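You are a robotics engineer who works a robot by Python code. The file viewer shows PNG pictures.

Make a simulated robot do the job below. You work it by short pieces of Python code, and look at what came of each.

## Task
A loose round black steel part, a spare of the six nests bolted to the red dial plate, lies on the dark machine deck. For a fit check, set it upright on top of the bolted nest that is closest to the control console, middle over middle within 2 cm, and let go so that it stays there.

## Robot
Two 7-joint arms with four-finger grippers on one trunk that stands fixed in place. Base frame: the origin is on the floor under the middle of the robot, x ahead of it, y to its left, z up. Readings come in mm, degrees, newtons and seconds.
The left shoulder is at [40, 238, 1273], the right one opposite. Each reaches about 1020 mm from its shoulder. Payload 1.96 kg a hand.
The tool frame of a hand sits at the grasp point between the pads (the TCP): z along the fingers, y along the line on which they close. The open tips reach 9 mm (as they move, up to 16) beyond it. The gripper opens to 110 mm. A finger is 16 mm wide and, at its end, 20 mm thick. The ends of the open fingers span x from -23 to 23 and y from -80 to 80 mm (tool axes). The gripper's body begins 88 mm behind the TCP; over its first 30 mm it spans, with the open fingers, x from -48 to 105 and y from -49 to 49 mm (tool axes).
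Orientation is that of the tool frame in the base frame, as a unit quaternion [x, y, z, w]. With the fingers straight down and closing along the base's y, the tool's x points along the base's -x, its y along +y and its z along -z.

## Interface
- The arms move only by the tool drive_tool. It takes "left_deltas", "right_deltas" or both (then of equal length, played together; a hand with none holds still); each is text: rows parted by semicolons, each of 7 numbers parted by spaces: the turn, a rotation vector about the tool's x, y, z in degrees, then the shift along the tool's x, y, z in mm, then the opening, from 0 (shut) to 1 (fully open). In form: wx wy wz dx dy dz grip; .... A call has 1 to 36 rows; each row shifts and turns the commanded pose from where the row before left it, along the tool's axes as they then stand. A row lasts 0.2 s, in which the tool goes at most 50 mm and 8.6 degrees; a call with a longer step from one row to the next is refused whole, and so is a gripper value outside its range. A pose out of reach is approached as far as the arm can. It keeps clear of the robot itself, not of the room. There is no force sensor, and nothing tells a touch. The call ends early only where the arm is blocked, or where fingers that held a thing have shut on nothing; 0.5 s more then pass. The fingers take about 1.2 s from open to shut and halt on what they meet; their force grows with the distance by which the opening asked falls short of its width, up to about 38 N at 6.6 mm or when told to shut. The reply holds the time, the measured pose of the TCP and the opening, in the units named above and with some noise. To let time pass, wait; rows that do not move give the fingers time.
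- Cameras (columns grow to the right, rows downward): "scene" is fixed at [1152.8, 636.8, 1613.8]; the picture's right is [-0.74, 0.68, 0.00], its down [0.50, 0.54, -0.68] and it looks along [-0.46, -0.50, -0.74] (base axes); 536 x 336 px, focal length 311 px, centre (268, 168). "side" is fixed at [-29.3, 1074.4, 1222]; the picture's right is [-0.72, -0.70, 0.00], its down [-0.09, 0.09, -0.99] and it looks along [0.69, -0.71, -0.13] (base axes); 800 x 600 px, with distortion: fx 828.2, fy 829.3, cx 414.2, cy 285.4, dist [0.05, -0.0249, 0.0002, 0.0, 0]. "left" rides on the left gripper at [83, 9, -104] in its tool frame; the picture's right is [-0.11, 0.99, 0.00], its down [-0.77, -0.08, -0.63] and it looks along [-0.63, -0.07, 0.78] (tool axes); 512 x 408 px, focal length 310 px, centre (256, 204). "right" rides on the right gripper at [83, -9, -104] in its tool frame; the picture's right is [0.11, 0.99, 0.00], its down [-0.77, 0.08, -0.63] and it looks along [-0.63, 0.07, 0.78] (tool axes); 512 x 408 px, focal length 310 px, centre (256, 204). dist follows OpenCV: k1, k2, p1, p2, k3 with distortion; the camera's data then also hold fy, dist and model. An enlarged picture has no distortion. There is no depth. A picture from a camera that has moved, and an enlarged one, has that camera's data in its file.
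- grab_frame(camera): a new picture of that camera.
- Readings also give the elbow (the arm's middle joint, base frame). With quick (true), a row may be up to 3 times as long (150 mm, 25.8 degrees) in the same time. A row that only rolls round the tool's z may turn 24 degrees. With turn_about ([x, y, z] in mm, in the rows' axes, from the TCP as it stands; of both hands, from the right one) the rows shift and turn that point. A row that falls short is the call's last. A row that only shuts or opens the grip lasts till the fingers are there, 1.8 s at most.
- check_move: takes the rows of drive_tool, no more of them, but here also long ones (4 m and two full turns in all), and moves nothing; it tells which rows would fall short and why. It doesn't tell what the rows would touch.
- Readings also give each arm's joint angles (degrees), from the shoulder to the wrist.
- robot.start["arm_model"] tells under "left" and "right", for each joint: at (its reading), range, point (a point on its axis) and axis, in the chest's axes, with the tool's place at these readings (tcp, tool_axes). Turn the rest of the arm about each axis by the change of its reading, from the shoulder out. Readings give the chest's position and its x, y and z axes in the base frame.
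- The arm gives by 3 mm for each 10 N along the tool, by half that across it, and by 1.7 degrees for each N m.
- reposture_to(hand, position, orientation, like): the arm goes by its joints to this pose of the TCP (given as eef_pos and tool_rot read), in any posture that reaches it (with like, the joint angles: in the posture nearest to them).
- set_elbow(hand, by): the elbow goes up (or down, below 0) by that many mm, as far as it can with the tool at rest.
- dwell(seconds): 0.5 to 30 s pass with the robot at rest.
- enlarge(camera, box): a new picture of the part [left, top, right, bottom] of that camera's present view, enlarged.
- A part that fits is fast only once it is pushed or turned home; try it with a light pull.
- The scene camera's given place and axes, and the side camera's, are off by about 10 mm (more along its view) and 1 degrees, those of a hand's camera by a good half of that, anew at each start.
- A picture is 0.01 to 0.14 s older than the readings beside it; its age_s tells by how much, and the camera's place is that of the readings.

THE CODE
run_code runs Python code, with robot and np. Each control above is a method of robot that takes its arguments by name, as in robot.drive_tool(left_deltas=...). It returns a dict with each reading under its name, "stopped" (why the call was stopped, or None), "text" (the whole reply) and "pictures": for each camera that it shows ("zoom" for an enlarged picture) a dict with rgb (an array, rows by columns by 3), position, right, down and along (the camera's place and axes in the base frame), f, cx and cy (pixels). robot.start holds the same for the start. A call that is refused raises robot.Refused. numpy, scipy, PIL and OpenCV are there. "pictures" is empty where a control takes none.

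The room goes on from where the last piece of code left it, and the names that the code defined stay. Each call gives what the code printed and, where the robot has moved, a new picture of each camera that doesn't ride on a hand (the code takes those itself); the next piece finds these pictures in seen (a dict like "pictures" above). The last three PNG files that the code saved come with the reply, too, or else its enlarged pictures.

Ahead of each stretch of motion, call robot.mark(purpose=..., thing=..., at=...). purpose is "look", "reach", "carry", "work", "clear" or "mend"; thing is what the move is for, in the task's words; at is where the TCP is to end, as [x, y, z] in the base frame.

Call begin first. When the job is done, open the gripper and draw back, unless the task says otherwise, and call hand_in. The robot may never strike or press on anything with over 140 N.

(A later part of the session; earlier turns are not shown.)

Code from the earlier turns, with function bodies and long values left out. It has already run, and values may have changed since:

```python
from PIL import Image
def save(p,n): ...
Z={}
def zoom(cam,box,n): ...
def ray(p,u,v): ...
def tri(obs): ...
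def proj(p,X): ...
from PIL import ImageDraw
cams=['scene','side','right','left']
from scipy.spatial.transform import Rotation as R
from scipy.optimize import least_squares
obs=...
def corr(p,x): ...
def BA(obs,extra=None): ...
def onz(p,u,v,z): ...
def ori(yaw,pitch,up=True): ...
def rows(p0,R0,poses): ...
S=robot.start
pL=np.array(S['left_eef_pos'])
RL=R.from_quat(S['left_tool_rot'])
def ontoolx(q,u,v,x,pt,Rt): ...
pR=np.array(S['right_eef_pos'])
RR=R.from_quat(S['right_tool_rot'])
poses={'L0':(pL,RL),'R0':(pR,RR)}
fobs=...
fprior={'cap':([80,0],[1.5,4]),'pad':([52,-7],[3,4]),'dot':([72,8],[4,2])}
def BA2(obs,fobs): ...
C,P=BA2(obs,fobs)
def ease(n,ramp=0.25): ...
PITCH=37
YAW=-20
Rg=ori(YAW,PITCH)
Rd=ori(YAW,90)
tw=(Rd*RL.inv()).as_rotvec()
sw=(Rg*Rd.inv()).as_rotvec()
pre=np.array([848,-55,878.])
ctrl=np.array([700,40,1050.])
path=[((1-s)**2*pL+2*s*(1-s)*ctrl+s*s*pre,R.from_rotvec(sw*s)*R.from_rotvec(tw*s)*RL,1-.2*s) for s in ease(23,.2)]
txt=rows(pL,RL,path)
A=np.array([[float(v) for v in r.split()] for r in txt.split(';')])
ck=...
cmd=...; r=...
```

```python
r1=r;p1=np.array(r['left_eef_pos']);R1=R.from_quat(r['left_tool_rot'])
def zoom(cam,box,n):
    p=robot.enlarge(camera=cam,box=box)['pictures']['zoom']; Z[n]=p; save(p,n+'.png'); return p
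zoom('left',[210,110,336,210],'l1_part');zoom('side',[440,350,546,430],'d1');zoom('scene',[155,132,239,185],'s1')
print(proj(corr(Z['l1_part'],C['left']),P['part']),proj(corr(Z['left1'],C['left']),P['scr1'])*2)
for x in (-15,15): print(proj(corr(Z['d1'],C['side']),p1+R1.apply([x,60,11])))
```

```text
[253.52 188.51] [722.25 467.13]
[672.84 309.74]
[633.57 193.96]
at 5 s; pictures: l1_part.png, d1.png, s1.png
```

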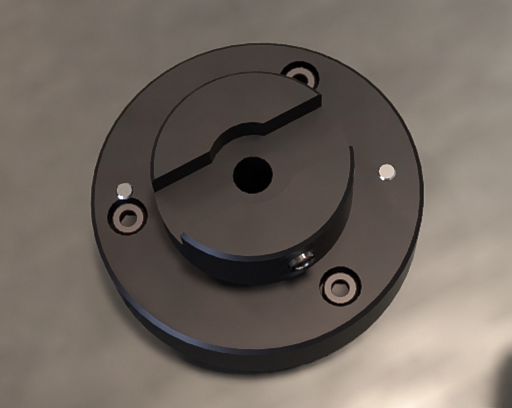

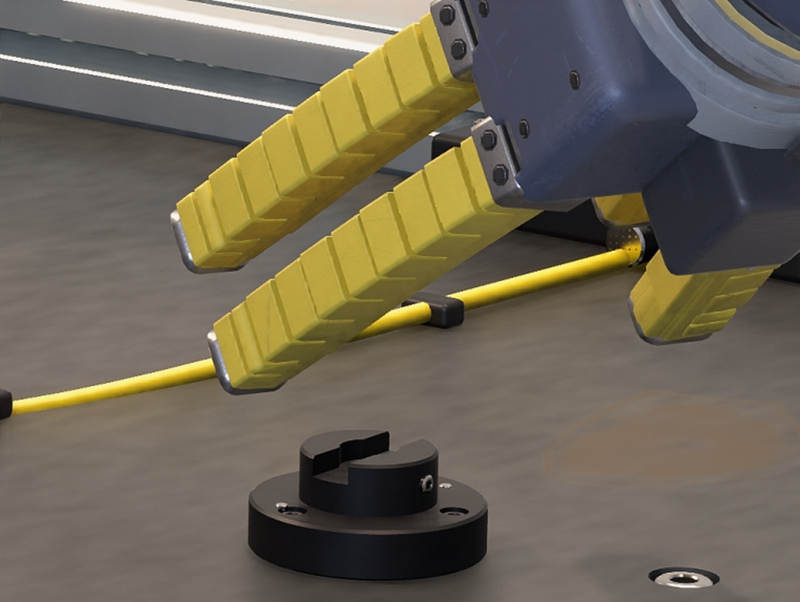

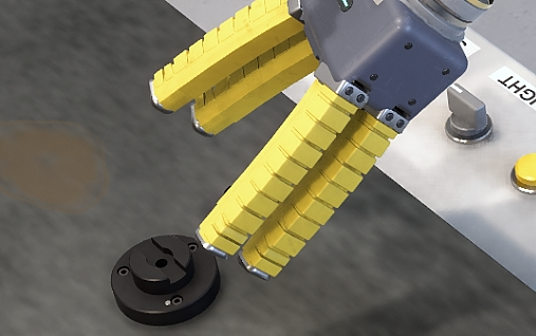

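```python
poses['L1']=(p1,R1);fprior['cap1']=([66,6],[4,4])
fobs+=[('L1','cap1',15,-1,'side','d1',(185,236)),('L1','cap1',-15,-1,'side','d1',(222,358)),('L1','cap1',15,-1,'scene','s1',(215,249)),('L1','cap1',-15,-1,'scene','s1',(258,272)),('L1','cap1',21,1,'scene','s1',(152,80)),('L1','cap1',-21,1,'side','d1',(712,335))]
Z['l1_part']['sd']=.003;Z['left1']['sd']=.003
obs+=[('part','left',Z['l1_part'],(252.5,162)),('scr1','left',Z['left1'],(360,228.5))]
C,P=BA2(obs,fobs)
# lowest corners of the lower fingers in the tool frame
q=corr(Z['d1'],C['side'])
def ontooly(q,u,v,y,pt,Rt):
    o,d=ray(q,u,v);o=Rt.inv().apply(o-pt);d=Rt.inv().apply(d);return (o+d*(y-o[1])/d[1]).round(1)
print(ontoolx(q,662,344,-22,p1,R1),ontoolx(q,240,394,-22,p1,R1))
q=corr(Z['s1'],C['scene']);print(ontooly(q,166,113,45,p1,R1),ontooly(q,207,136,45,p1,R1))
def overlay(k,cam,curves,name):
    im=Image.fromarray(Z[k]['rgb']);d=ImageDraw.Draw(im);q=corr(Z[k],C[cam])
    for c in curves:d.line([tuple(v) for v in proj(q,np.array(c))],fill=(255,0,0))
    im.save(name)
def circ(c,r):t=np.linspace(0,2*np.pi,50);return c+np.stack([r*np.cos(t),r*np.sin(t),0*t],1)
def partc(top):return [circ(top,16.6),circ(top-[0,0,12],28.5),circ(top-[0,0,24],28.5)]
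cv=partc(P['part'])
for sy in(-1,1):
    for x in(-15,15):cv.append(p1+R1.apply([[x-8,sy*45,12],[x+8,sy*45,12],[x+8,sy*45,-4],[x-8,sy*45,-4],[x-8,sy*45,12],[x-8,sy*65,12],[x+8,sy*65,12],[x+8,sy*45,12]]))
overlay('d1','side',cv,'o1.png');overlay('s1','scene',cv,'o2.png');overlay('left1','left',cv,'o3.png')
```

```text
cost 18.497257049377662 89
scene [  1.48  -0.15 -16.08   0.     0.93  -0.76]
side [-0.5   3.88  6.64  0.53  0.04 -0.57]
right [ 0.81 -2.49 -3.95 -0.26  0.08 -0.18]
left [-4.47  7.28 -5.32 -0.19 -0.57  0.07]
blue [641.2 357.  775.4] [1.  0.8 1.6]
foot [1089.4  130.8  809.9] [2.3 1.1 2. ]
green [657.5  93.6 775.4] [0.9 0.7 1.6]
n5 [841.4 377.5 973.2] [1.3 0.8 1.4]
n6 [987.4 226.2 973.2] [1.5 0.8 1.4]
part [886.7 -68.8 823.4] [1.2 1.  1.6]
scr1 [ 818.7 -102.4  799.4] [1.1 1.  1.6]
scr2 [806.6  97.  799.4] [1.1 0.7 1.6]
yel [665.  -26.2 775.5] [0.9 0.9 1.6]
{'L0': array([ 0. ,  0.1, -0. ]), 'R0': array([ 0.8,  0. , -0.2]), 'L1': array([ 0.2, -0.7,  0.4])} {'cap': array([79.6,  0. ]), 'pad': array([54.3, -7.2]), 'dot': array([72.4,  9.2]), 'cap1': array([64.7,  7.6])}
[-22.   52.6  10.3] [-22.  -61.   10.9]
[15.2 45.  10.4] [-14.7  45.   10.2]
at 5 s; pictures: o1.png, o2.png, o3.png
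```

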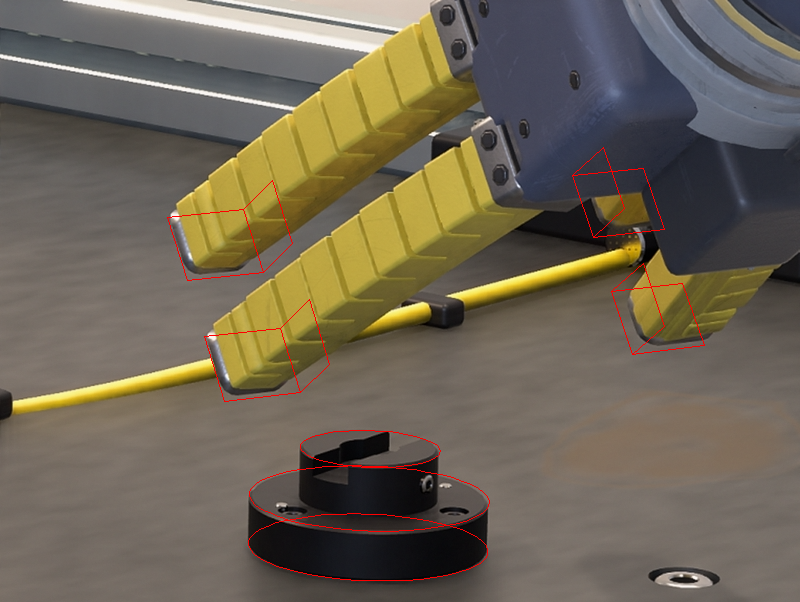

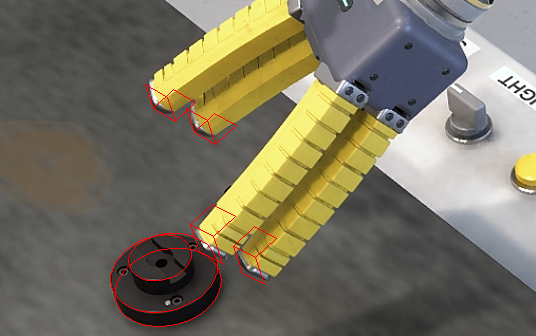

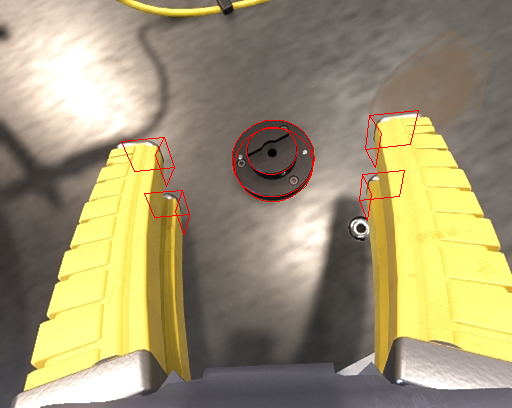

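```python
g=np.array([890.6,-70.8,827.6])
path=[(pre+(g-pre)*s,Rg,.8) for s in ease(7,.45)]
txt=rows(*cmd,path)
ck=robot.check_move(left_deltas=txt+'; '+rows(g,Rg,[(g+[-3,1,30],Rg,0),([860,-40,920],Rg,0),([810,130,1040],Rg,0),([845,377,1040],ori(0,PITCH),0),([845,377,1000],ori(0,PITCH),0)]))['text'];print(ck)
if 'every row' in ck:
    robot.mark(purpose='reach',thing='loose round black steel part',at=g.tolist())
    r=robot.drive_tool(left_deltas=txt);print(r['text']);cmd=(g,Rg)
    zoom('left',[130,100,410,323],'l2');zoom('side',[440,370,546,450],'d2');zoom('scene',[145,145,229,198],'s2')
```

```text
every row is in reach
time_s: 6.8
left_eef_pos: [888.6, -68.3, 827.9]
left_tool_rot: [0.881, -0.153, 0.44, 0.077]
left_opening: 89.7
left_joint angles: [66.2, -8.8, -93.3, 21.6, -138.7, 22.1, 34.4]
left_elbow: [435.0, 138.2, 1098.8]
right_eef_pos: [430.3, -124.5, 1151.5]
right_tool_rot: [-0.088, 0.996, 0.001, -0.001]
right_opening: 110.3
right_joint angles: [94.4, 34.4, -76.6, 127.0, -121.1, 124.9, -139.7]
right_elbow: [421.4, -463.1, 1308.9]
left joints allow a turn about the tool's z of: [230.0, -160.0]
chest position: [1.3, -0.2, 1274.4]
chest axes: [[1.0, 0.0, 0.0], [0.0, 1.0, 0.0], [0.0, 0.0, 1.0]]
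at 7 s; pictures: scene, side, l2.png, d2.png, s2.png
```

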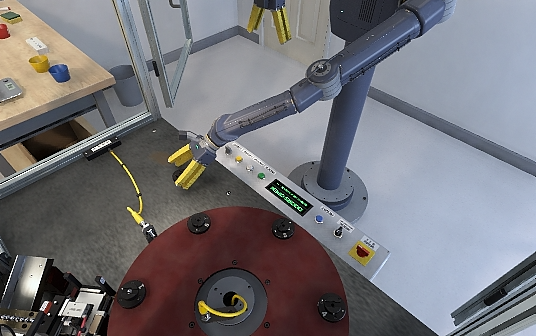

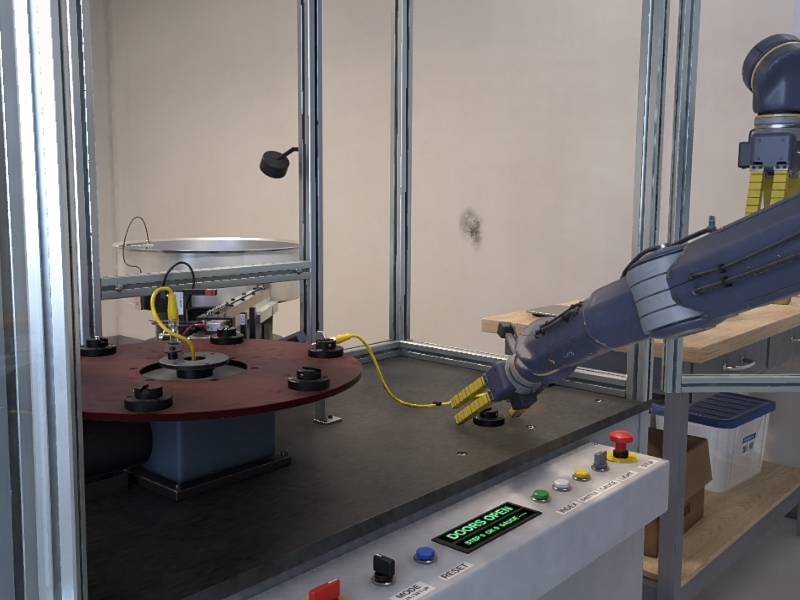

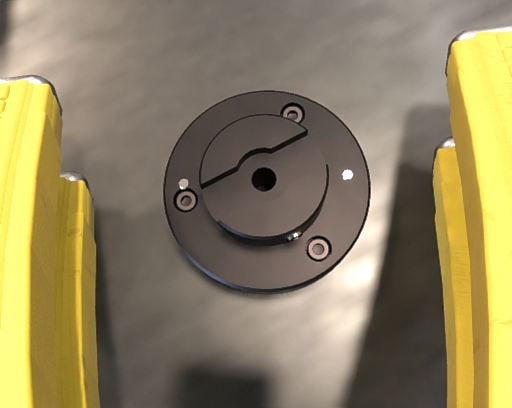

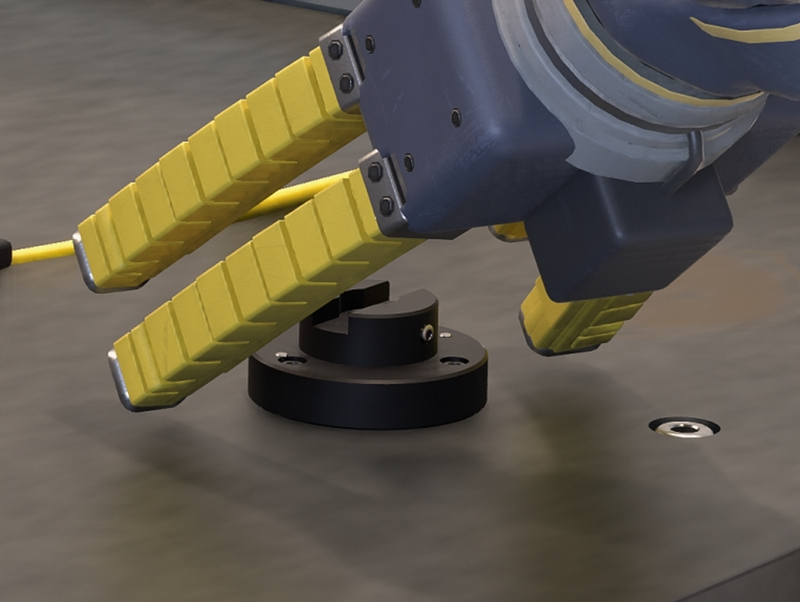

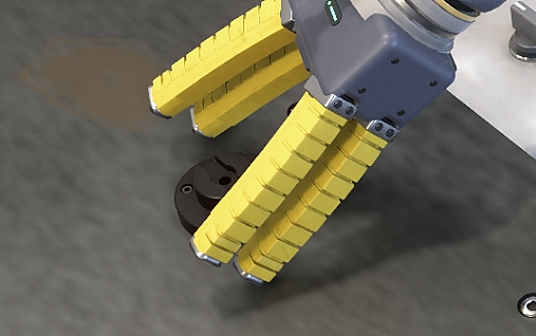

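```python
g2=g+[1.8,-1.0,-0.9]
robot.mark(purpose='reach',thing='loose round black steel part',at=g2.tolist())
r=robot.drive_tool(left_deltas=rows(*cmd,[(g2,Rg,.66),(g2,Rg,0)]));print(r['text']);cmd=(g2,Rg);r3=r
zoom('left',[130,100,410,323],'l3');zoom('side',[440,370,546,450],'d3');zoom('scene',[145,145,229,198],'s3')
```

```text
time_s: 8.4
left_eef_pos: [892.1, -70.0, 828.6]
left_tool_rot: [0.881, -0.153, 0.44, 0.079]
left_opening: 55.1
left_joint angles: [66.0, -10.7, -92.0, 17.2, -132.7, 20.4, 27.8]
left_elbow: [430.4, 126.2, 1097.8]
right_eef_pos: [430.1, -124.4, 1151.5]
right_tool_rot: [-0.088, 0.996, 0.001, -0.001]
right_opening: 110.3
right_joint angles: [94.4, 34.4, -76.6, 127.0, -121.1, 124.9, -139.7]
right_elbow: [422.1, -462.7, 1309.0]
left joints allow a turn about the tool's z of: [210.0, -170.0]
chest position: [1.1, -0.1, 1274.4]
chest axes: [[1.0, 0.0, 0.0002], [0.0, 1.0, -0.0001], [-0.0002, 0.0001, 1.0]]
at 8 s; pictures: scene, side, l3.png, d3.png, s3.png
```

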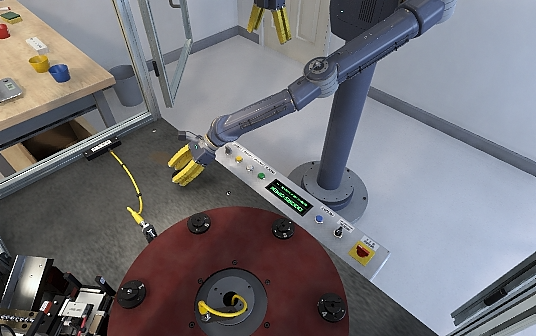

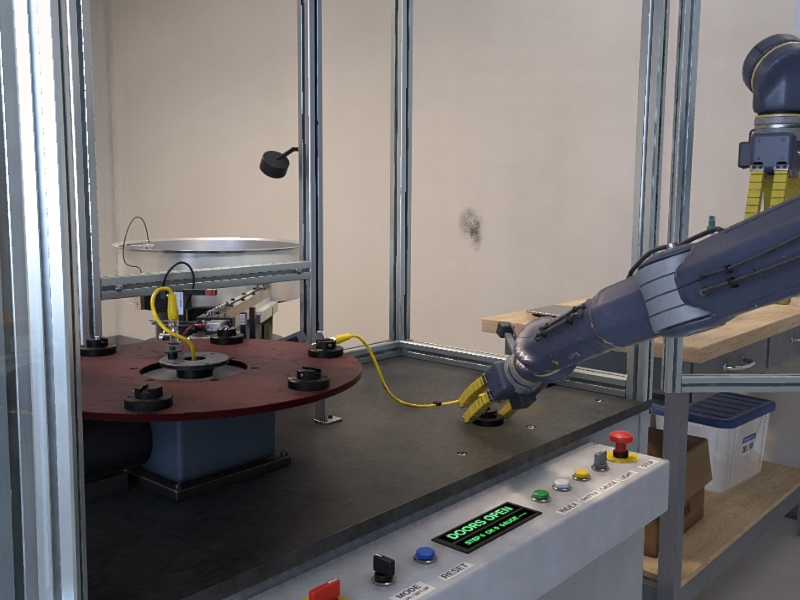

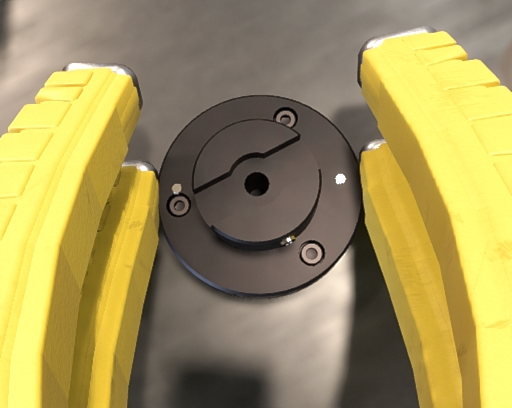

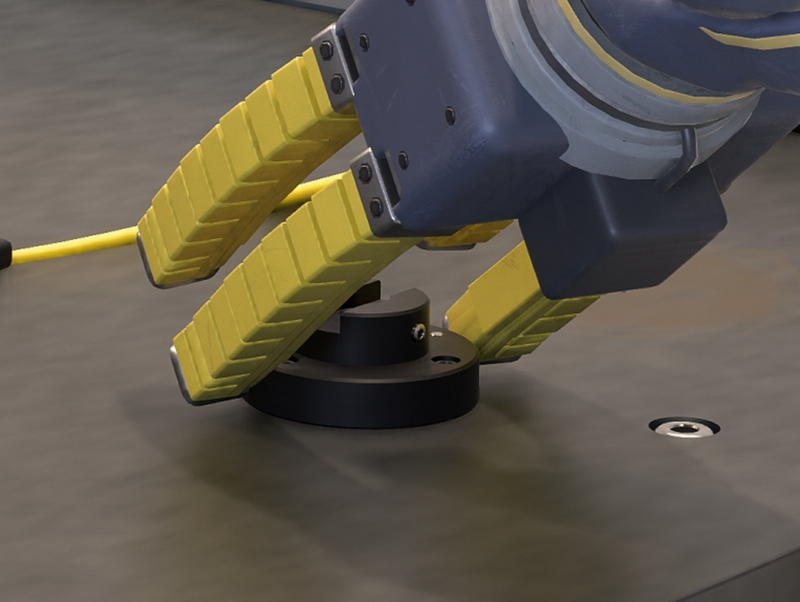

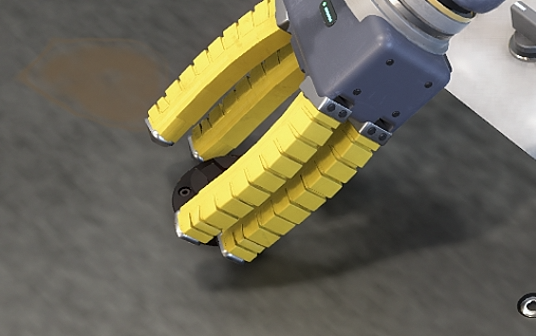

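```python
l1=g2+[-10,5,36]
robot.mark(purpose='carry',thing='loose round black steel part',at=l1.tolist())
r=robot.drive_tool(left_deltas=rows(*cmd,[(g2+(l1-g2)*[s**1.5,s**1.5,s],Rg,0) for s in ease(5,.5)]));print(r['text']);cmd=(l1,Rg);r4=r
zoom('left',[130,100,410,323],'l4');zoom('side',[440,360,546,440],'d4');zoom('scene',[145,145,229,198],'s4')
```

```text
time_s: 9.7
left_eef_pos: [881.5, -66.0, 862.3]
left_tool_rot: [0.882, -0.152, 0.44, 0.076]
left_opening: 54.8
left_joint angles: [70.2, -1.5, -97.7, 39.2, -150.4, 31.1, 48.5]
left_elbow: [451.7, 195.7, 1119.5]
right_eef_pos: [430.4, -124.4, 1151.4]
right_tool_rot: [-0.088, 0.996, 0.001, -0.001]
right_opening: 110.3
right_joint angles: [94.4, 34.4, -76.5, 127.0, -121.1, 124.9, -139.7]
right_elbow: [422.1, -462.7, 1309.0]
left joints allow a turn about the tool's z of: [270.0, -140.0]
chest position: [1.4, -0.1, 1274.4]
chest axes: [[1.0, 0.0, -0.0001], [0.0, 1.0, -0.0001], [0.0001, 0.0001, 1.0]]
at 10 s; pictures: scene, side, l4.png, d4.png, s4.png
```

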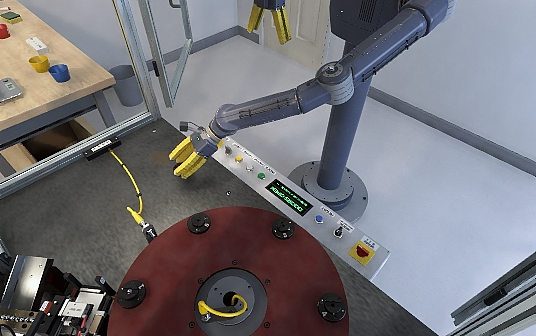

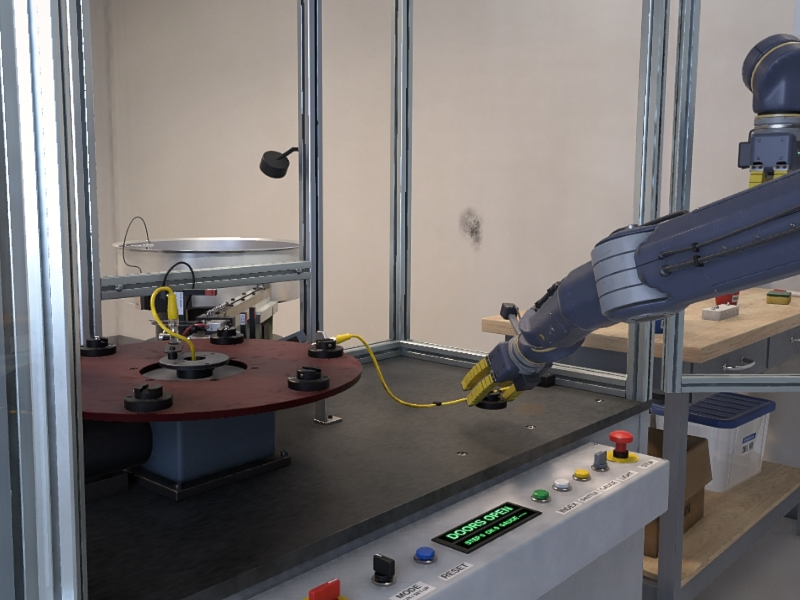

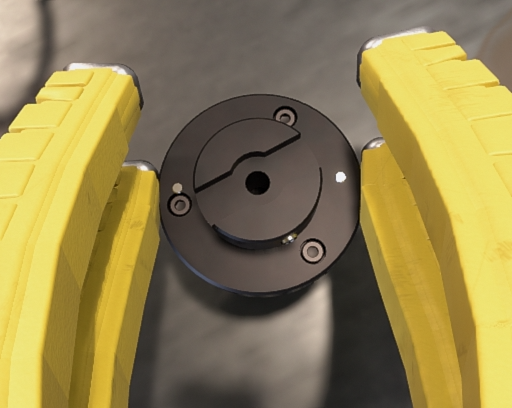

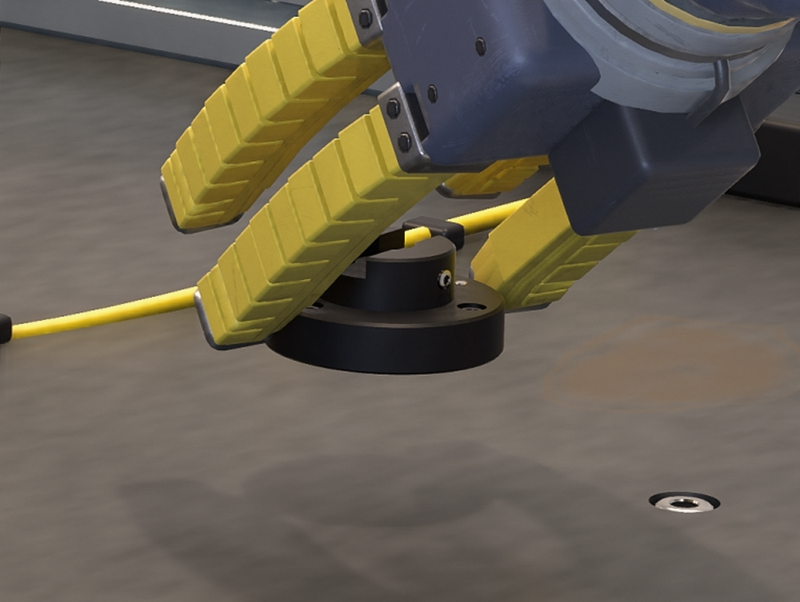

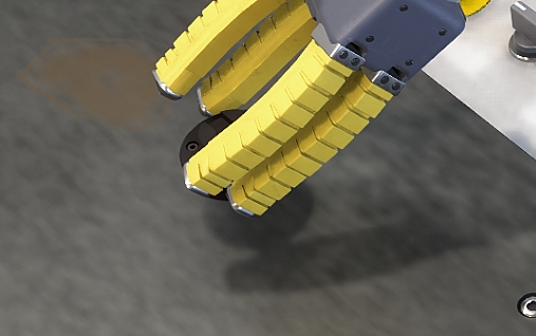

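```python
p3=np.array(r3['left_eef_pos']);R3=R.from_quat(r3['left_tool_rot'])
top3=onz(corr(Z['l3'],C['left']),256,179,P['part'][2]);top2=onz(corr(Z['l2'],C['left']),264,174.5,P['part'][2]);print(top2,top3)
off=R3.inv().apply(top3-[0,0,24]-p3);print('bottom centre in tool',off)
Rp=ori(0,PITCH)
hov=P['n5']+[0,0,20]-Rp.apply(off);print(hov)
B=np.array([l1,[850,-45,1010],[840,290,1100],hov])
t=np.linspace(0,1,400)[:,None];cur=(1-t)**3*B[0]+3*(1-t)**2*t*B[1]+3*(1-t)*t*t*B[2]+t**3*B[3]
L=np.r_[0,np.cumsum(np.linalg.norm(np.diff(cur,axis=0),axis=1))]
path=[(np.array([np.interp(s*L[-1],L,cur[:,i]) for i in range(3)]),ori(YAW*(1-s),PITCH),0) for s in ease(22,.3)]
print(np.array([p[0] for p in path]).round())
txt=rows(*cmd,path)
ck=robot.check_move(left_deltas=txt+'; '+rows(hov,Rp,[(hov-[0,0,22],Rp,0),(hov+[-110,0,80],Rp,.8)]))['text'];print(ck)
if 'every row' in ck:
    robot.mark(purpose='carry',thing='loose round black steel part',at=hov.tolist())
    r=robot.drive_tool(left_deltas=txt);print(r['text']);cmd=(hov,Rp);r5=r
    zoom('left',[130,100,410,323],'l5');zoom('side',[255,315,375,405],'d5');zoom('scene',[243,192,327,245],'s5')
```

```text
[886.36 -68.79 823.43] [887.59 -67.75 823.43]
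bottom centre in tool [-26.34  -0.72  13.5 ]
[ 846.52  376.78 1022.39]
[[ 882.  -66.  866.]
 [ 879.  -64.  876.]
 [ 876.  -58.  892.]
 [ 872.  -47.  912.]
 [ 868.  -31.  932.]
 [ 864.  -10.  953.]
 [ 860.   14.  971.]
 [ 857.   40.  987.]
 [ 855.   67. 1001.]
 [ 852.   94. 1014.]
 [ 850.  123. 1024.]
 [ 849.  152. 1033.]
 [ 847.  182. 1041.]
 [ 846.  212. 1046.]
 [ 845.  242. 1050.]
 [ 845.  273. 1051.]
 [ 845.  302. 1049.]
 [ 845.  328. 1045.]
 [ 845.  350. 1038.]
 [ 846.  365. 1031.]
 [ 846.  374. 1025.]
 [ 847.  377. 1022.]]
every row is in reach
time_s: 12.3
left_eef_pos: [850.3, 102.4, 1018.2]
left_tool_rot: [0.891, -0.082, 0.445, 0.044]
left_opening: 0.1
left_joint angles: [84.4, 24.8, -98.8, 79.4, -157.5, 54.7, 55.4]
left_elbow: [453.4, 394.0, 1229.8]
right_eef_pos: [430.2, -124.7, 1151.4]
right_tool_rot: [-0.087, 0.996, 0.001, -0.001]
right_opening: 110.3
right_joint angles: [94.4, 34.4, -76.6, 127.0, -121.1, 124.9, -139.7]
right_elbow: [422.1, -462.7, 1309.0]
left joints allow a turn about the tool's z of: [280.0, -130.0]
chest position: [1.2, -0.3, 1274.4]
chest axes: [[1.0, -0.0002, 0.0], [0.0002, 1.0, 0.0001], [0.0, -0.0001, 1.0]]
stopped in row 11 (left hand): the held thing left the tool; the commanded pose is now the measured one
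at 12 s; pictures: scene, side, l5.png, d5.png, s5.png
```

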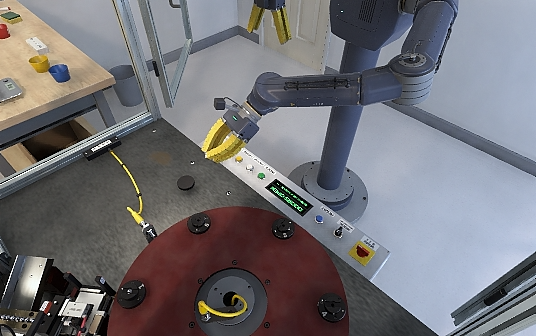

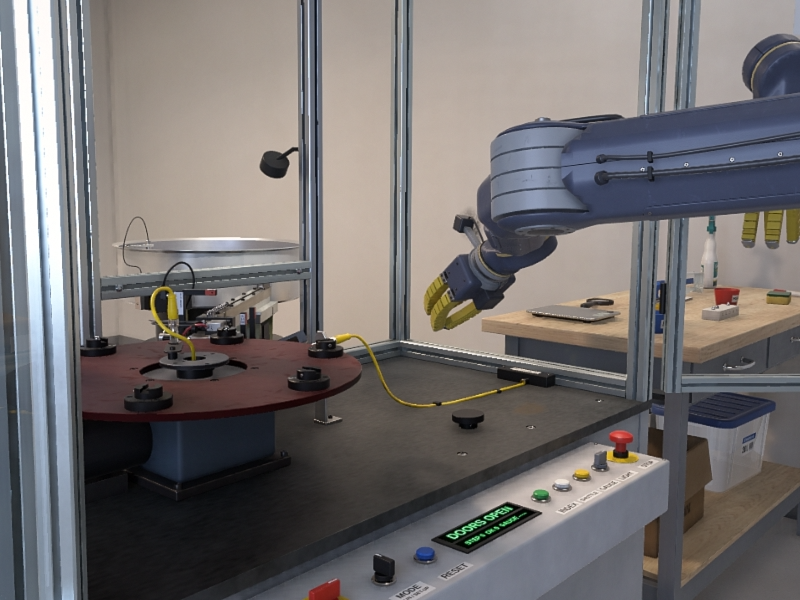

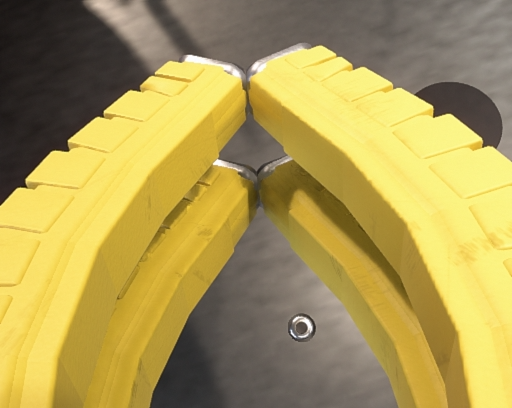

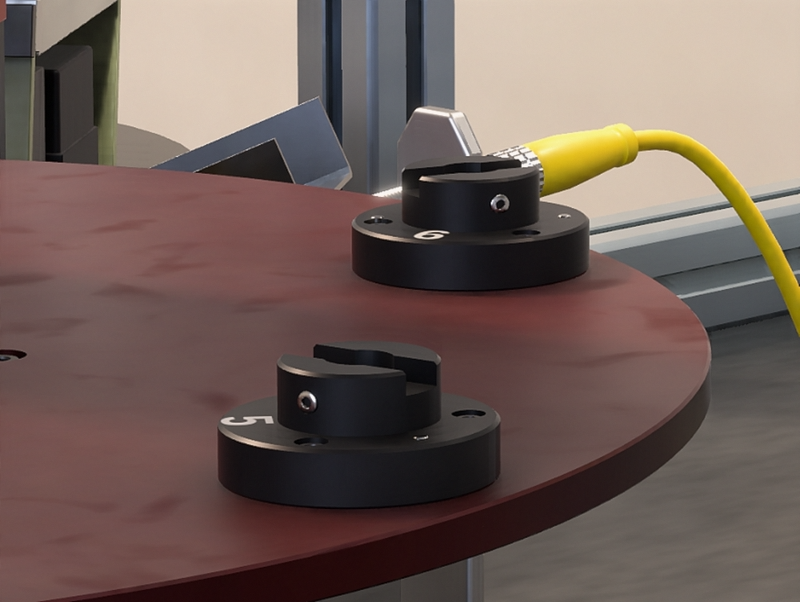

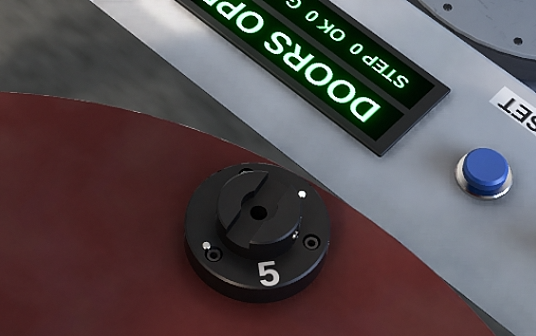

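```python
zoom('side',[428,388,508,448],'d6');zoom('scene',[156,160,216,205],'s6')
p=robot.grab_frame(camera='right')['pictures']['right'];Z['right6']=p;Image.fromarray(p['rgb']).resize((1024,816),Image.LANCZOS).save('right6.png')
```

```text
at 12 s; pictures: d6.png, s6.png, right6.png
```

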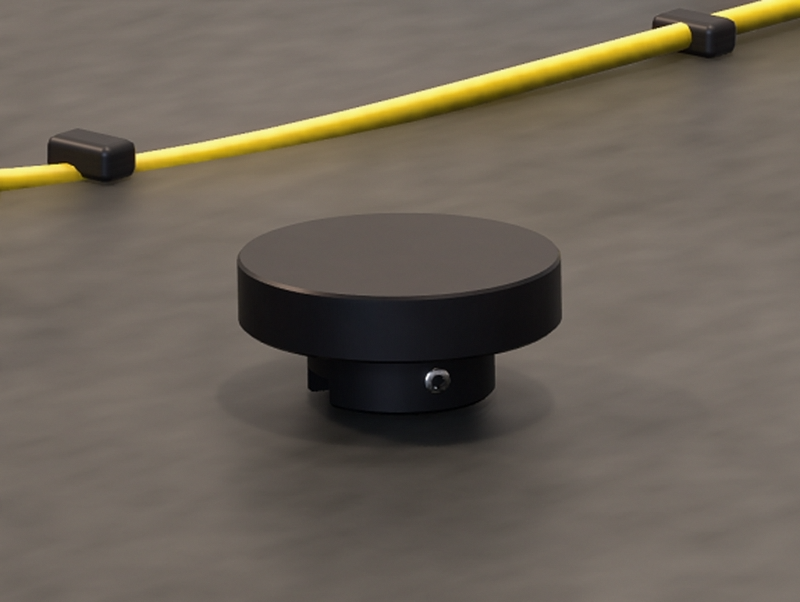

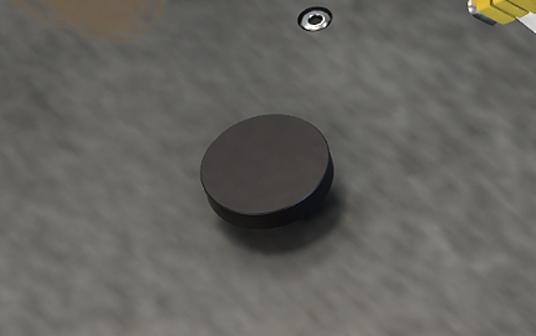

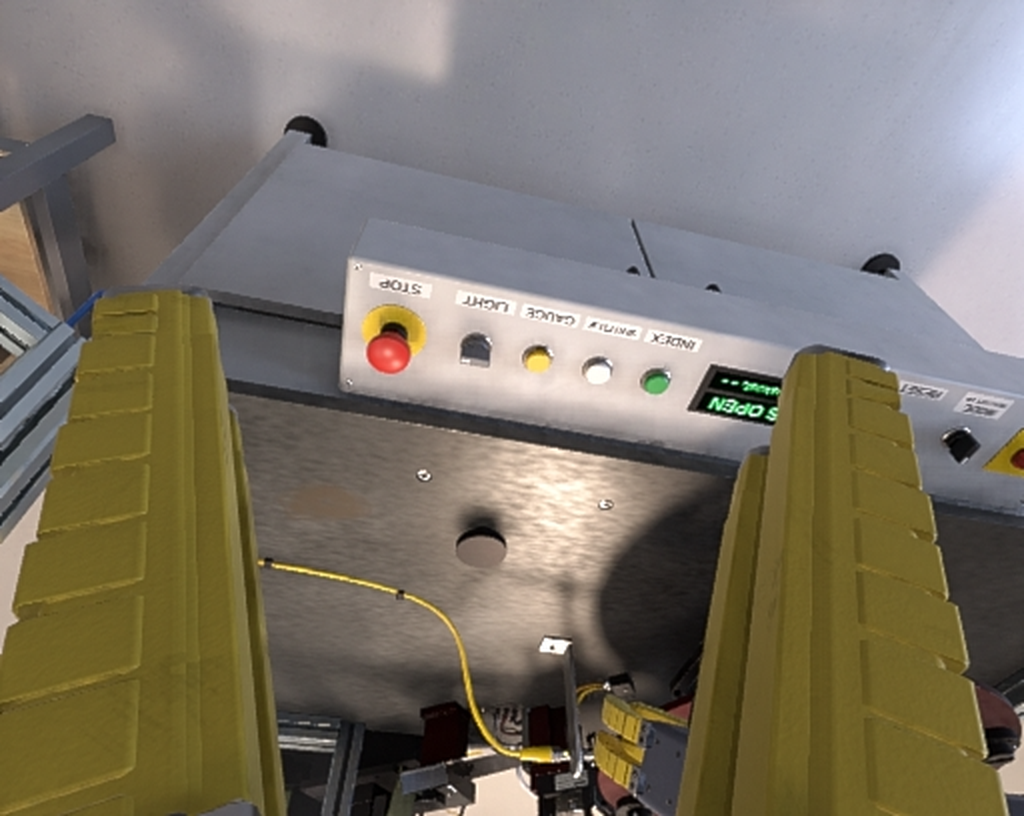

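```python
zoom('side',[405,235,545,340],'d6h');zoom('scene',[180,90,290,170],'s6h');zoom('right',[190,225,290,305],'r6')
```

```text
at 12 s; pictures: d6h.png, s6h.png, r6.png
```

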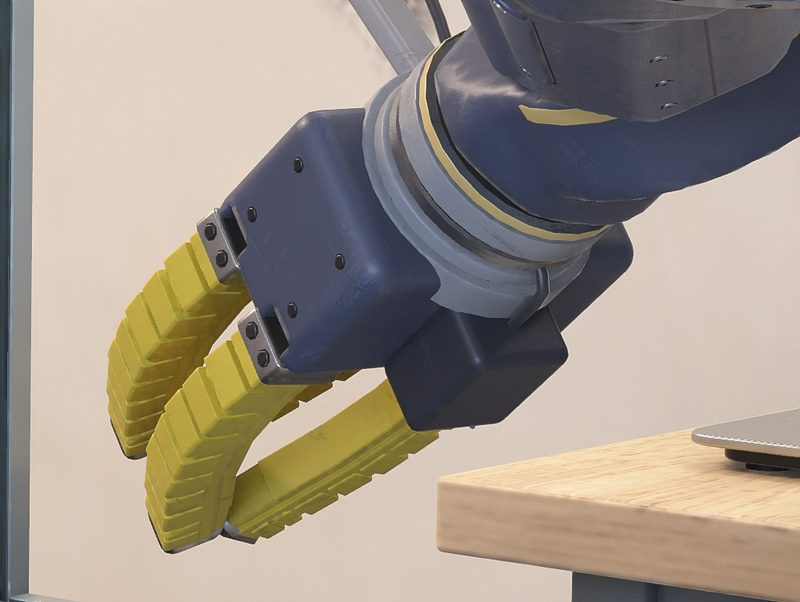

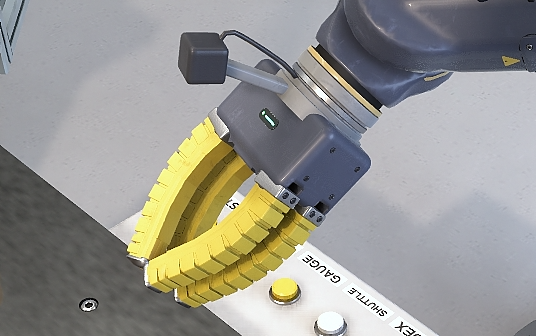

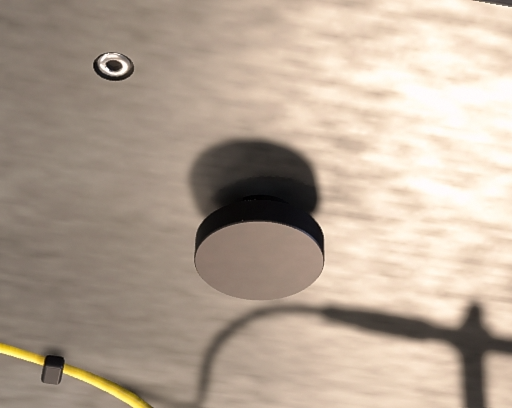

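```python
X6=tri([(corr(Z['d6'],C['side']),399.5,254),(corr(Z['s6'],C['scene']),265,164),(corr(Z['r6'],C['right']),259,260)]);print(X6)
p4=np.array(r4['left_eef_pos']);R4=R.from_quat(r4['left_tool_rot'])
# deck edge
for uv in [(120,202),(200,214),(300,226),(360,235)]:print('edge',onz(corr(Z['right6'],C['right']),*uv,799.4))
def overlay(k,cam,curves,name,box=None,s=1):
    im=Image.fromarray(Z[k]['rgb']);box=box or (0,0,*im.size);im=im.crop(box);im=im.resize((im.size[0]*s,im.size[1]*s),Image.LANCZOS);d=ImageDraw.Draw(im);q=corr(Z[k],C[cam])
    for c in curves:d.line([tuple((v-box[:2])*s) for v in proj(q,np.array(c))],fill=(255,0,0))
    im.save(name)
cv=[]
for sy in(-1,1):
    for x in(-15,15):cv.append(p4+R4.apply([[x-8,sy*27.4,8],[x+8,sy*27.4,8],[x+8,sy*32,-7],[x-8,sy*32,-7],[x-8,sy*27.4,8],[x-8,sy*46.5,14],[x+8,sy*46.5,14],[x+8,sy*27.4,8]]))
cv+=partc(p4+R4.apply(off)+[0,0,24])
overlay('d4','side',cv,'o1.png',(130,120,630,400),2);overlay('s4','scene',cv,'o2.png',(130,30,330,230),4);overlay('l4','left',cv,'o3.png',(50,10,470,320),2)
```

```text
(array([895. , -20.3, 823.7]), [0.6, 0.3, 0.7])
edge [ 772.78 -289.25  799.4 ]
edge [ 759.76 -138.43  799.4 ]
edge [734.4   61.33 799.4 ]
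edge [723.06 190.28 799.4 ]
at 12 s; pictures: o1.png, o2.png, o3.png
```

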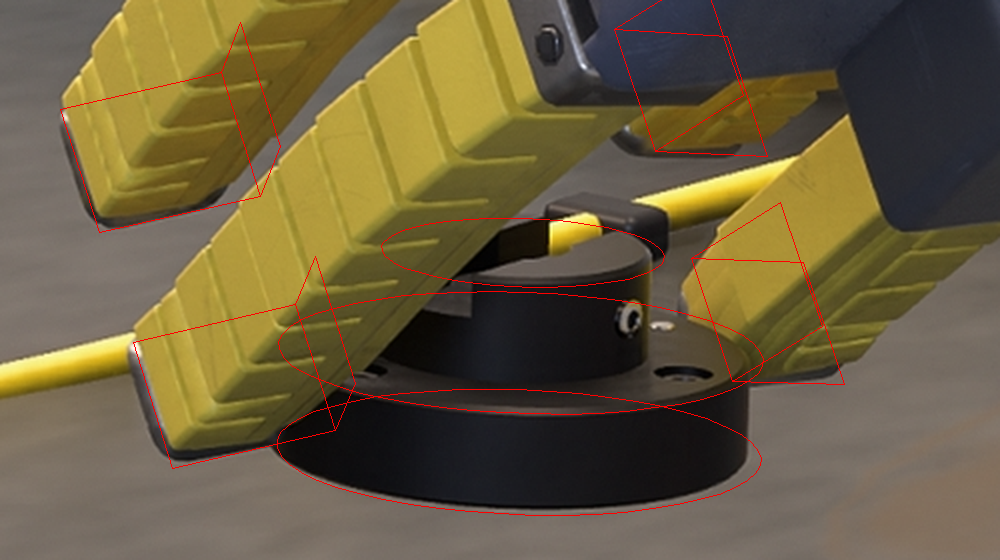

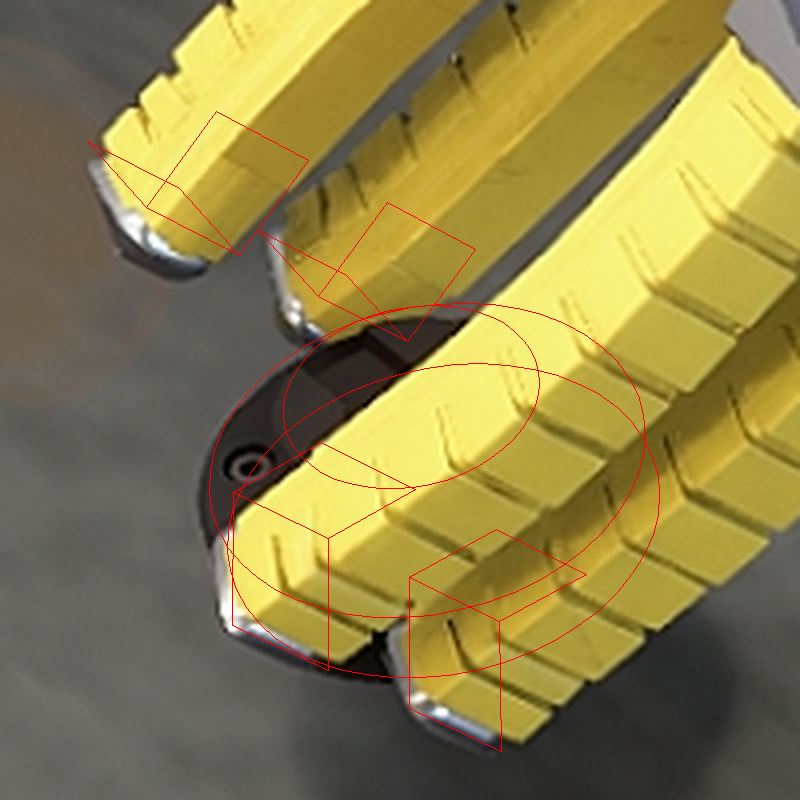

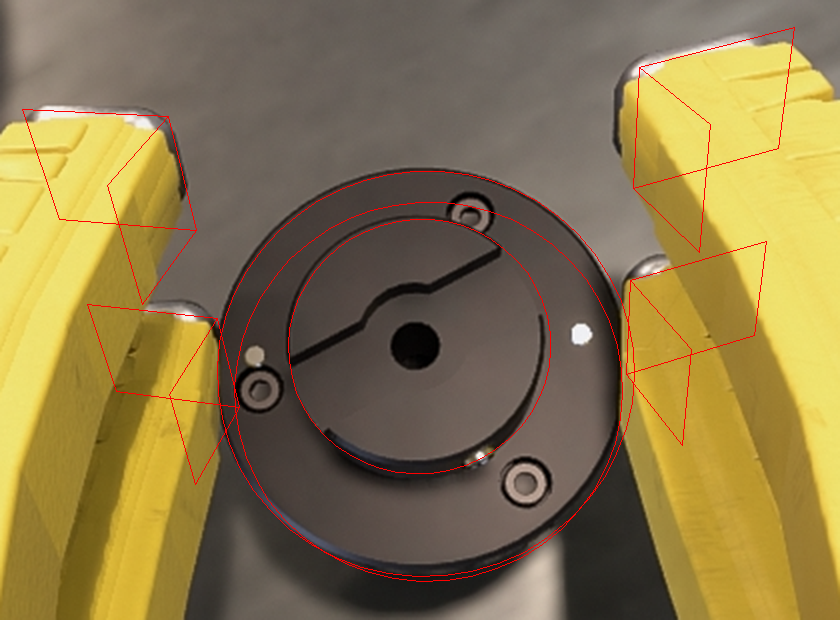

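```python
pL=np.array(r5['left_eef_pos']);RL=R.from_quat(r5['left_tool_rot'])
cen=X6[0]-[0,0,6]
Ra=ori(-17,33);ga=cen-Ra.apply([-15,0,0]);Q=np.array([802,-62,cen[2]]);gb=Q-Ra.apply([-15,0,0])
Rr=ori(13,80,False);gr=Q+[0,0,-2]
print(ga,gb,gr)
Rp=ori(5,80);pl=P['n5']+[0,0,4]
def handover(H,az,el=0):
    # n: boss direction at the handover
    T=R.from_euler('z',az-90,degrees=True)*R.from_euler('x',90+el,degrees=True)*R.from_euler('z',-13,degrees=True)
    n=T.apply([0,0,-1]);return n,H+2*n,T*Rr,H-2*n,ori(az-180,el-10)
for H,az,el in [([790,40,1120],95,5),([800,0,1100],98,10),([790,-20,1060],98,10)]:
    H=np.array(H,float);n,hr,Rhr,hl,Rhl=handover(H,az,el)
    wait=hl+90*n
    Lr=[(ga+[-35,10,50],Ra,.8),(ga,Ra,.8),(gb,Ra,.5),(gb+[-30,60,130],ori(-35,35),.8),(wait,Rhl,.8),(wait,Rhl,.8),(wait,Rhl,.8),(wait,Rhl,.8),(wait,Rhl,.8),(hl,Rhl,.8),(hl,Rhl,.5),(hl,Rhl,.5),(hl+50*n,Rhl,.5),(pl+[0,0,40],Rp,.5),(pl,Rp,.5)]
    Rr_=[(pR,RR,1)]*5+[(gr+[-10,0,60],Rr,.8),(gr,Rr,.8),(gr+[-10,0,60],Rr,.5),(hr,Rhr,.5),(hr,Rhr,.5),(hr,Rhr,.5),(hr,Rhr,.8),(hr-50*n,Rhr,.8),(hr-50*n,Rhr,.8),(hr-50*n,Rhr,.8)]
    try:print(H,robot.check_move(left_deltas=rows(pL,RL,Lr),right_deltas=rows(pR,RR,Rr_))['text'])
    except robot.Refused as e:print(e)
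```

```text
[902.81 -22.69 830.28] [809.81 -64.39 830.28] [802.  -62.  815.7]
[ 790.   40. 1120.] left hand would fall short: row 1, 3, 4, 5, 14, 15 (row 1: joint 5 at its end (1 is at the shoulder); short by 39.0 mm and 2.0 degrees; another posture of the arm reaches the last pose)
right hand would fall short: row 7, 8, 9, 10, 11, 12, 13, 14, 15 (row 7: joint 7 at its end (1 is at the shoulder); short by 40.0 mm and 0.0 degrees; another posture of the arm reaches the last pose)
[ 800.    0. 1100.] left hand would fall short: row 1, 3, 4, 5, 14, 15 (row 1: joint 5 at its end (1 is at the shoulder); short by 39.0 mm and 2.0 degrees; another posture of the arm reaches the last pose)
right hand would fall short: row 7, 8, 9, 10, 11, 12, 13, 14, 15 (row 7: joint 7 at its end (1 is at the shoulder); short by 40.0 mm and 0.0 degrees; another posture of the arm reaches the last pose)
[ 790.  -20. 1060.] left hand would fall short: row 1, 3, 4, 5, 14, 15 (row 1: joint 5 at its end (1 is at the shoulder); short by 39.0 mm and 2.0 degrees; another posture of the arm reaches the last pose)
right hand would fall short: row 7, 8, 9, 10, 11, 12, 13, 14, 15 (row 7: joint 7 at its end (1 is at the shoulder); short by 40.0 mm and 0.0 degrees; no clear posture reaches the last pose from here; it does with the tool turned by [-1.0, 5.0, -30.0] degrees about the base axes)
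at 12 s; pictures: scene, side
```

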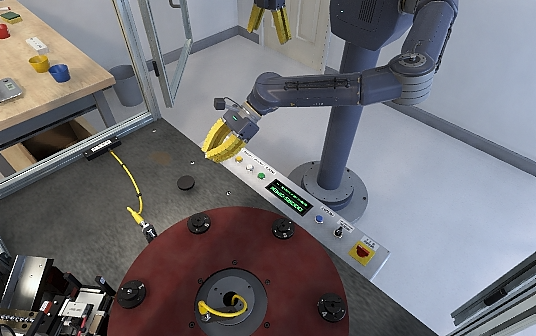

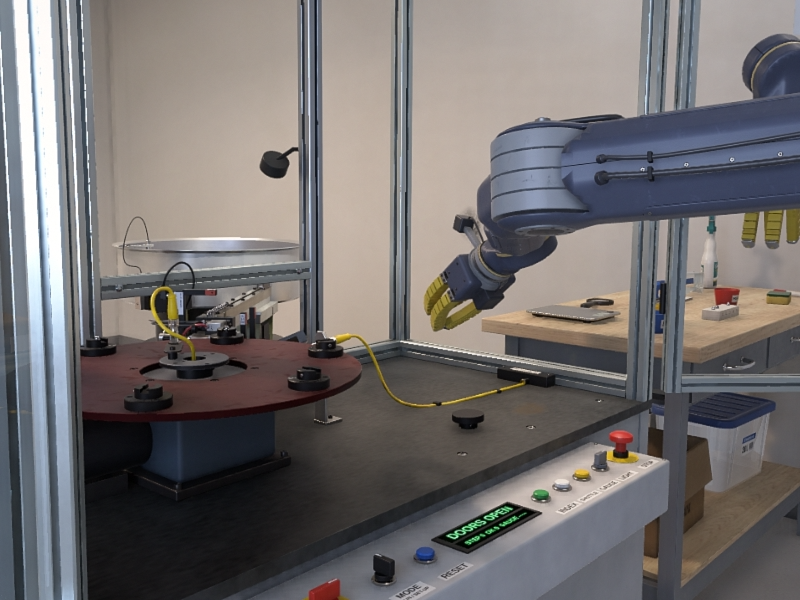

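```python
AM=robot.start['arm_model'];CH=np.array([1.3,-.2,1274.4])
def fk(h,q):
    m=AM[h];Rm=np.eye(3);t=np.zeros(3);pts=[]
    for i in range(7):
        p=np.array(m['point'][i]);a=np.array(m['axis'][i]);a=a/np.linalg.norm(a)
        pts.append(Rm@p+t+CH)
        Ri=R.from_rotvec(a*np.radians(q[i]-m['at'][i])).as_matrix()
        t=Rm@(p-Ri@p)+t;Rm=Rm@Ri
    return Rm@m['tcp']+t+CH,R.from_matrix(Rm@np.array(m['tool_axes']).T),pts
def swivel(h,pts):
    s,e,w=pts[1],pts[3],pts[5];u=(w-s)/np.linalg.norm(w-s);out=np.cross([0,0,1],u);out/=np.linalg.norm(out);up=np.cross(u,out)
    if h=='right':out=-out
    return np.degrees(np.arctan2((e-s)@up,(e-s)@out))
def ik(h,p,Rt,q0,sw):
    def f(q):
        P_,R_,pts=fk(h,q);return np.r_[P_-p,np.degrees((R_*Rt.inv()).as_rotvec())*4,(swivel(h,pts)-sw)*.5,(q-q0)*1e-3]
    s=least_squares(f,q0,max_nfev=60);return s.x,np.linalg.norm(s.fun[:6])
def track(h,q0,way,sw,n=6,show=True):
    q=np.array(q0,float);p0,R0,pts=fk(h,q);s0=swivel(h,pts);out=[]
    for k,w in enumerate(way):
        p,Rt=np.array(w[0],float),w[1];rv=(Rt*R0.inv()).as_rotvec();mn=999
        for s in np.arange(1,n+1)/n:
            q,e=ik(h,p0+(p-p0)*s,R.from_rotvec(rv*s)*R0,q,sw if k else s0+(sw-s0)*s);mn=min(mn,abs(q[5]))
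        if show:print('  ',k,q.round(),'err',round(e,1),'minq6',round(mn),'elbow',fk(h,q)[2][3].round(),'wrist',fk(h,q)[2][5].round())
        p0,R0=p,Rt;out.append(q)
    return out
for rr in [S,r1,r3,r4,r5]:
    P_,R_,pts=fk('left',rr['left_joint angles']);print((P_-rr['left_eef_pos']).round(1),round(swivel('left',pts)))
qL=np.array(r5['left_joint angles']);qR=np.array(r5['right_joint angles']);print(swivel('right',fk('right',qR)[2]))
n,hr,Rhr,hl,Rhl=handover(np.array([790,20,1110.]),95,5)
for sw in [0,25]:
    Ra=ori(-25,34);print('left',sw)
    track('left',qL,[(ga+[-35,15,50],Ra),(ga,Ra),(gb,ori(-35,34)),(hl+90*n,Rhl),(hl,Rhl),(pl+[0,0,40],Rp),(pl,Rp)],sw)
    print('right',sw)
    track('right',qR,[(gr+[-10,0,60],Rr),(gr,Rr),(hr,Rhr)],sw)
```

```text
[0.1 0.6 1.5] -6
[ 0.5 -0.5  1.3] -6
[ 1.9 -0.4  1.4] -6
[1.7 0.9 1.7] 1
[ 1.2 -0.3  1.5] 6
-7.215469734774825
left 0
   0 [  70.   11.  -95.   56. -157.   30.   50.] err 0.0 minq6 30 elbow [ 455.  290. 1121.] wrist [ 697.   72. 1008.]
   1 [  67.   -2.  -96.   26. -124.   14.   23.] err 0.0 minq6 14 elbow [ 445.  190. 1096.] wrist [732.  57. 958.]
   2 [  66.   10.  -98.   59. -161.   24.   52.] err 0.0 minq6 17 elbow [ 444.  281. 1092.] wrist [655.  44. 958.]
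   3 [  76.   28.  -88.   47.  -18.   80. -128.] err 0.0 minq6 7 elbow [ 436.  414. 1174.] wrist [ 763.  334. 1098.]
   4 [  76.   20.  -90.   45.  -13.   72. -128.] err 0.0 minq6 72 elbow [ 455.  359. 1170.] wrist [ 770.  244. 1090.]
   5 [  87.   24.  -90.   33. -121.   93.  -14.] err 0.0 minq6 38 elbow [ 458.  390. 1256.] wrist [ 802.  374. 1242.]
   6 [  84.   23.  -89.   30. -120.   89.  -14.] err 0.0 minq6 89 elbow [ 459.  383. 1233.] wrist [ 802.  374. 1202.]
right 0
   0 [  77.    7.  -93.   45. -124.   82. -176.] err 0.0 minq6 82 elbow [ 473. -258. 1175.] wrist [ 753.  -71. 1100.]
   1 [  73.    0.  -94.   29. -119.   75. -182.] err 0.0 minq6 75 elbow [ 464. -208. 1142.] wrist [ 763.  -71. 1040.]
   2 [  76.   17.  -91.   45.  -11.   69. -216.] err 0.0 minq6 66 elbow [ 461. -337. 1170.] wrist [ 770. -204. 1091.]
left 25
   0 [  80.    8. -120.   56. -162.   23.   83.] err 0.0 minq6 23 elbow [ 474.  271. 1181.] wrist [ 697.   72. 1008.]
   1 [  71.   -3. -120.   26. -116.    7.   43.] err 0.0 minq6 7 elbow [ 453.  183. 1117.] wrist [732.  57. 958.]
   2 [  76.    6. -122.   59. -178.   19.   95.] err 0.0 minq6 10 elbow [ 468.  258. 1154.] wrist [655.  44. 958.]
   3 [  85.   26. -116.   47. -353.   84.  219.] err 0.0 minq6 12 elbow [ 450.  405. 1224.] wrist [ 763.  334. 1098.]
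   4 [  84.   18. -116.   45. -347.   77.  220.] err 0.0 minq6 77 elbow [ 467.  349. 1218.] wrist [ 770.  244. 1090.]
   5 [  94.   23. -116.   33. -453.   83.  348.] err 0.0 minq6 29 elbow [ 460.  384. 1288.] wrist [ 802.  374. 1242.]
   6 [  90.   22. -116.   30. -452.   80.  348.] err 0.0 minq6 80 elbow [ 462.  377. 1263.] wrist [ 802.  374. 1202.]
right 25
   0 [  85.    5. -117.   45.  -97.   68. -171.] err 0.0 minq6 68 elbow [ 482. -245. 1224.] wrist [ 753.  -71. 1100.]
   1 [  78.   -1. -118.   29.  -92.   66. -180.] err 0.0 minq6 66 elbow [ 471. -200. 1169.] wrist [ 763.  -71. 1040.]
   2 [  85.   15. -117.   45.   16.   74. -229.] err 0.0 minq6 59 elbow [ 473. -325. 1218.] wrist [ 770. -204. 1091.]
at 12 s; pictures: none, as the robot has not moved
```

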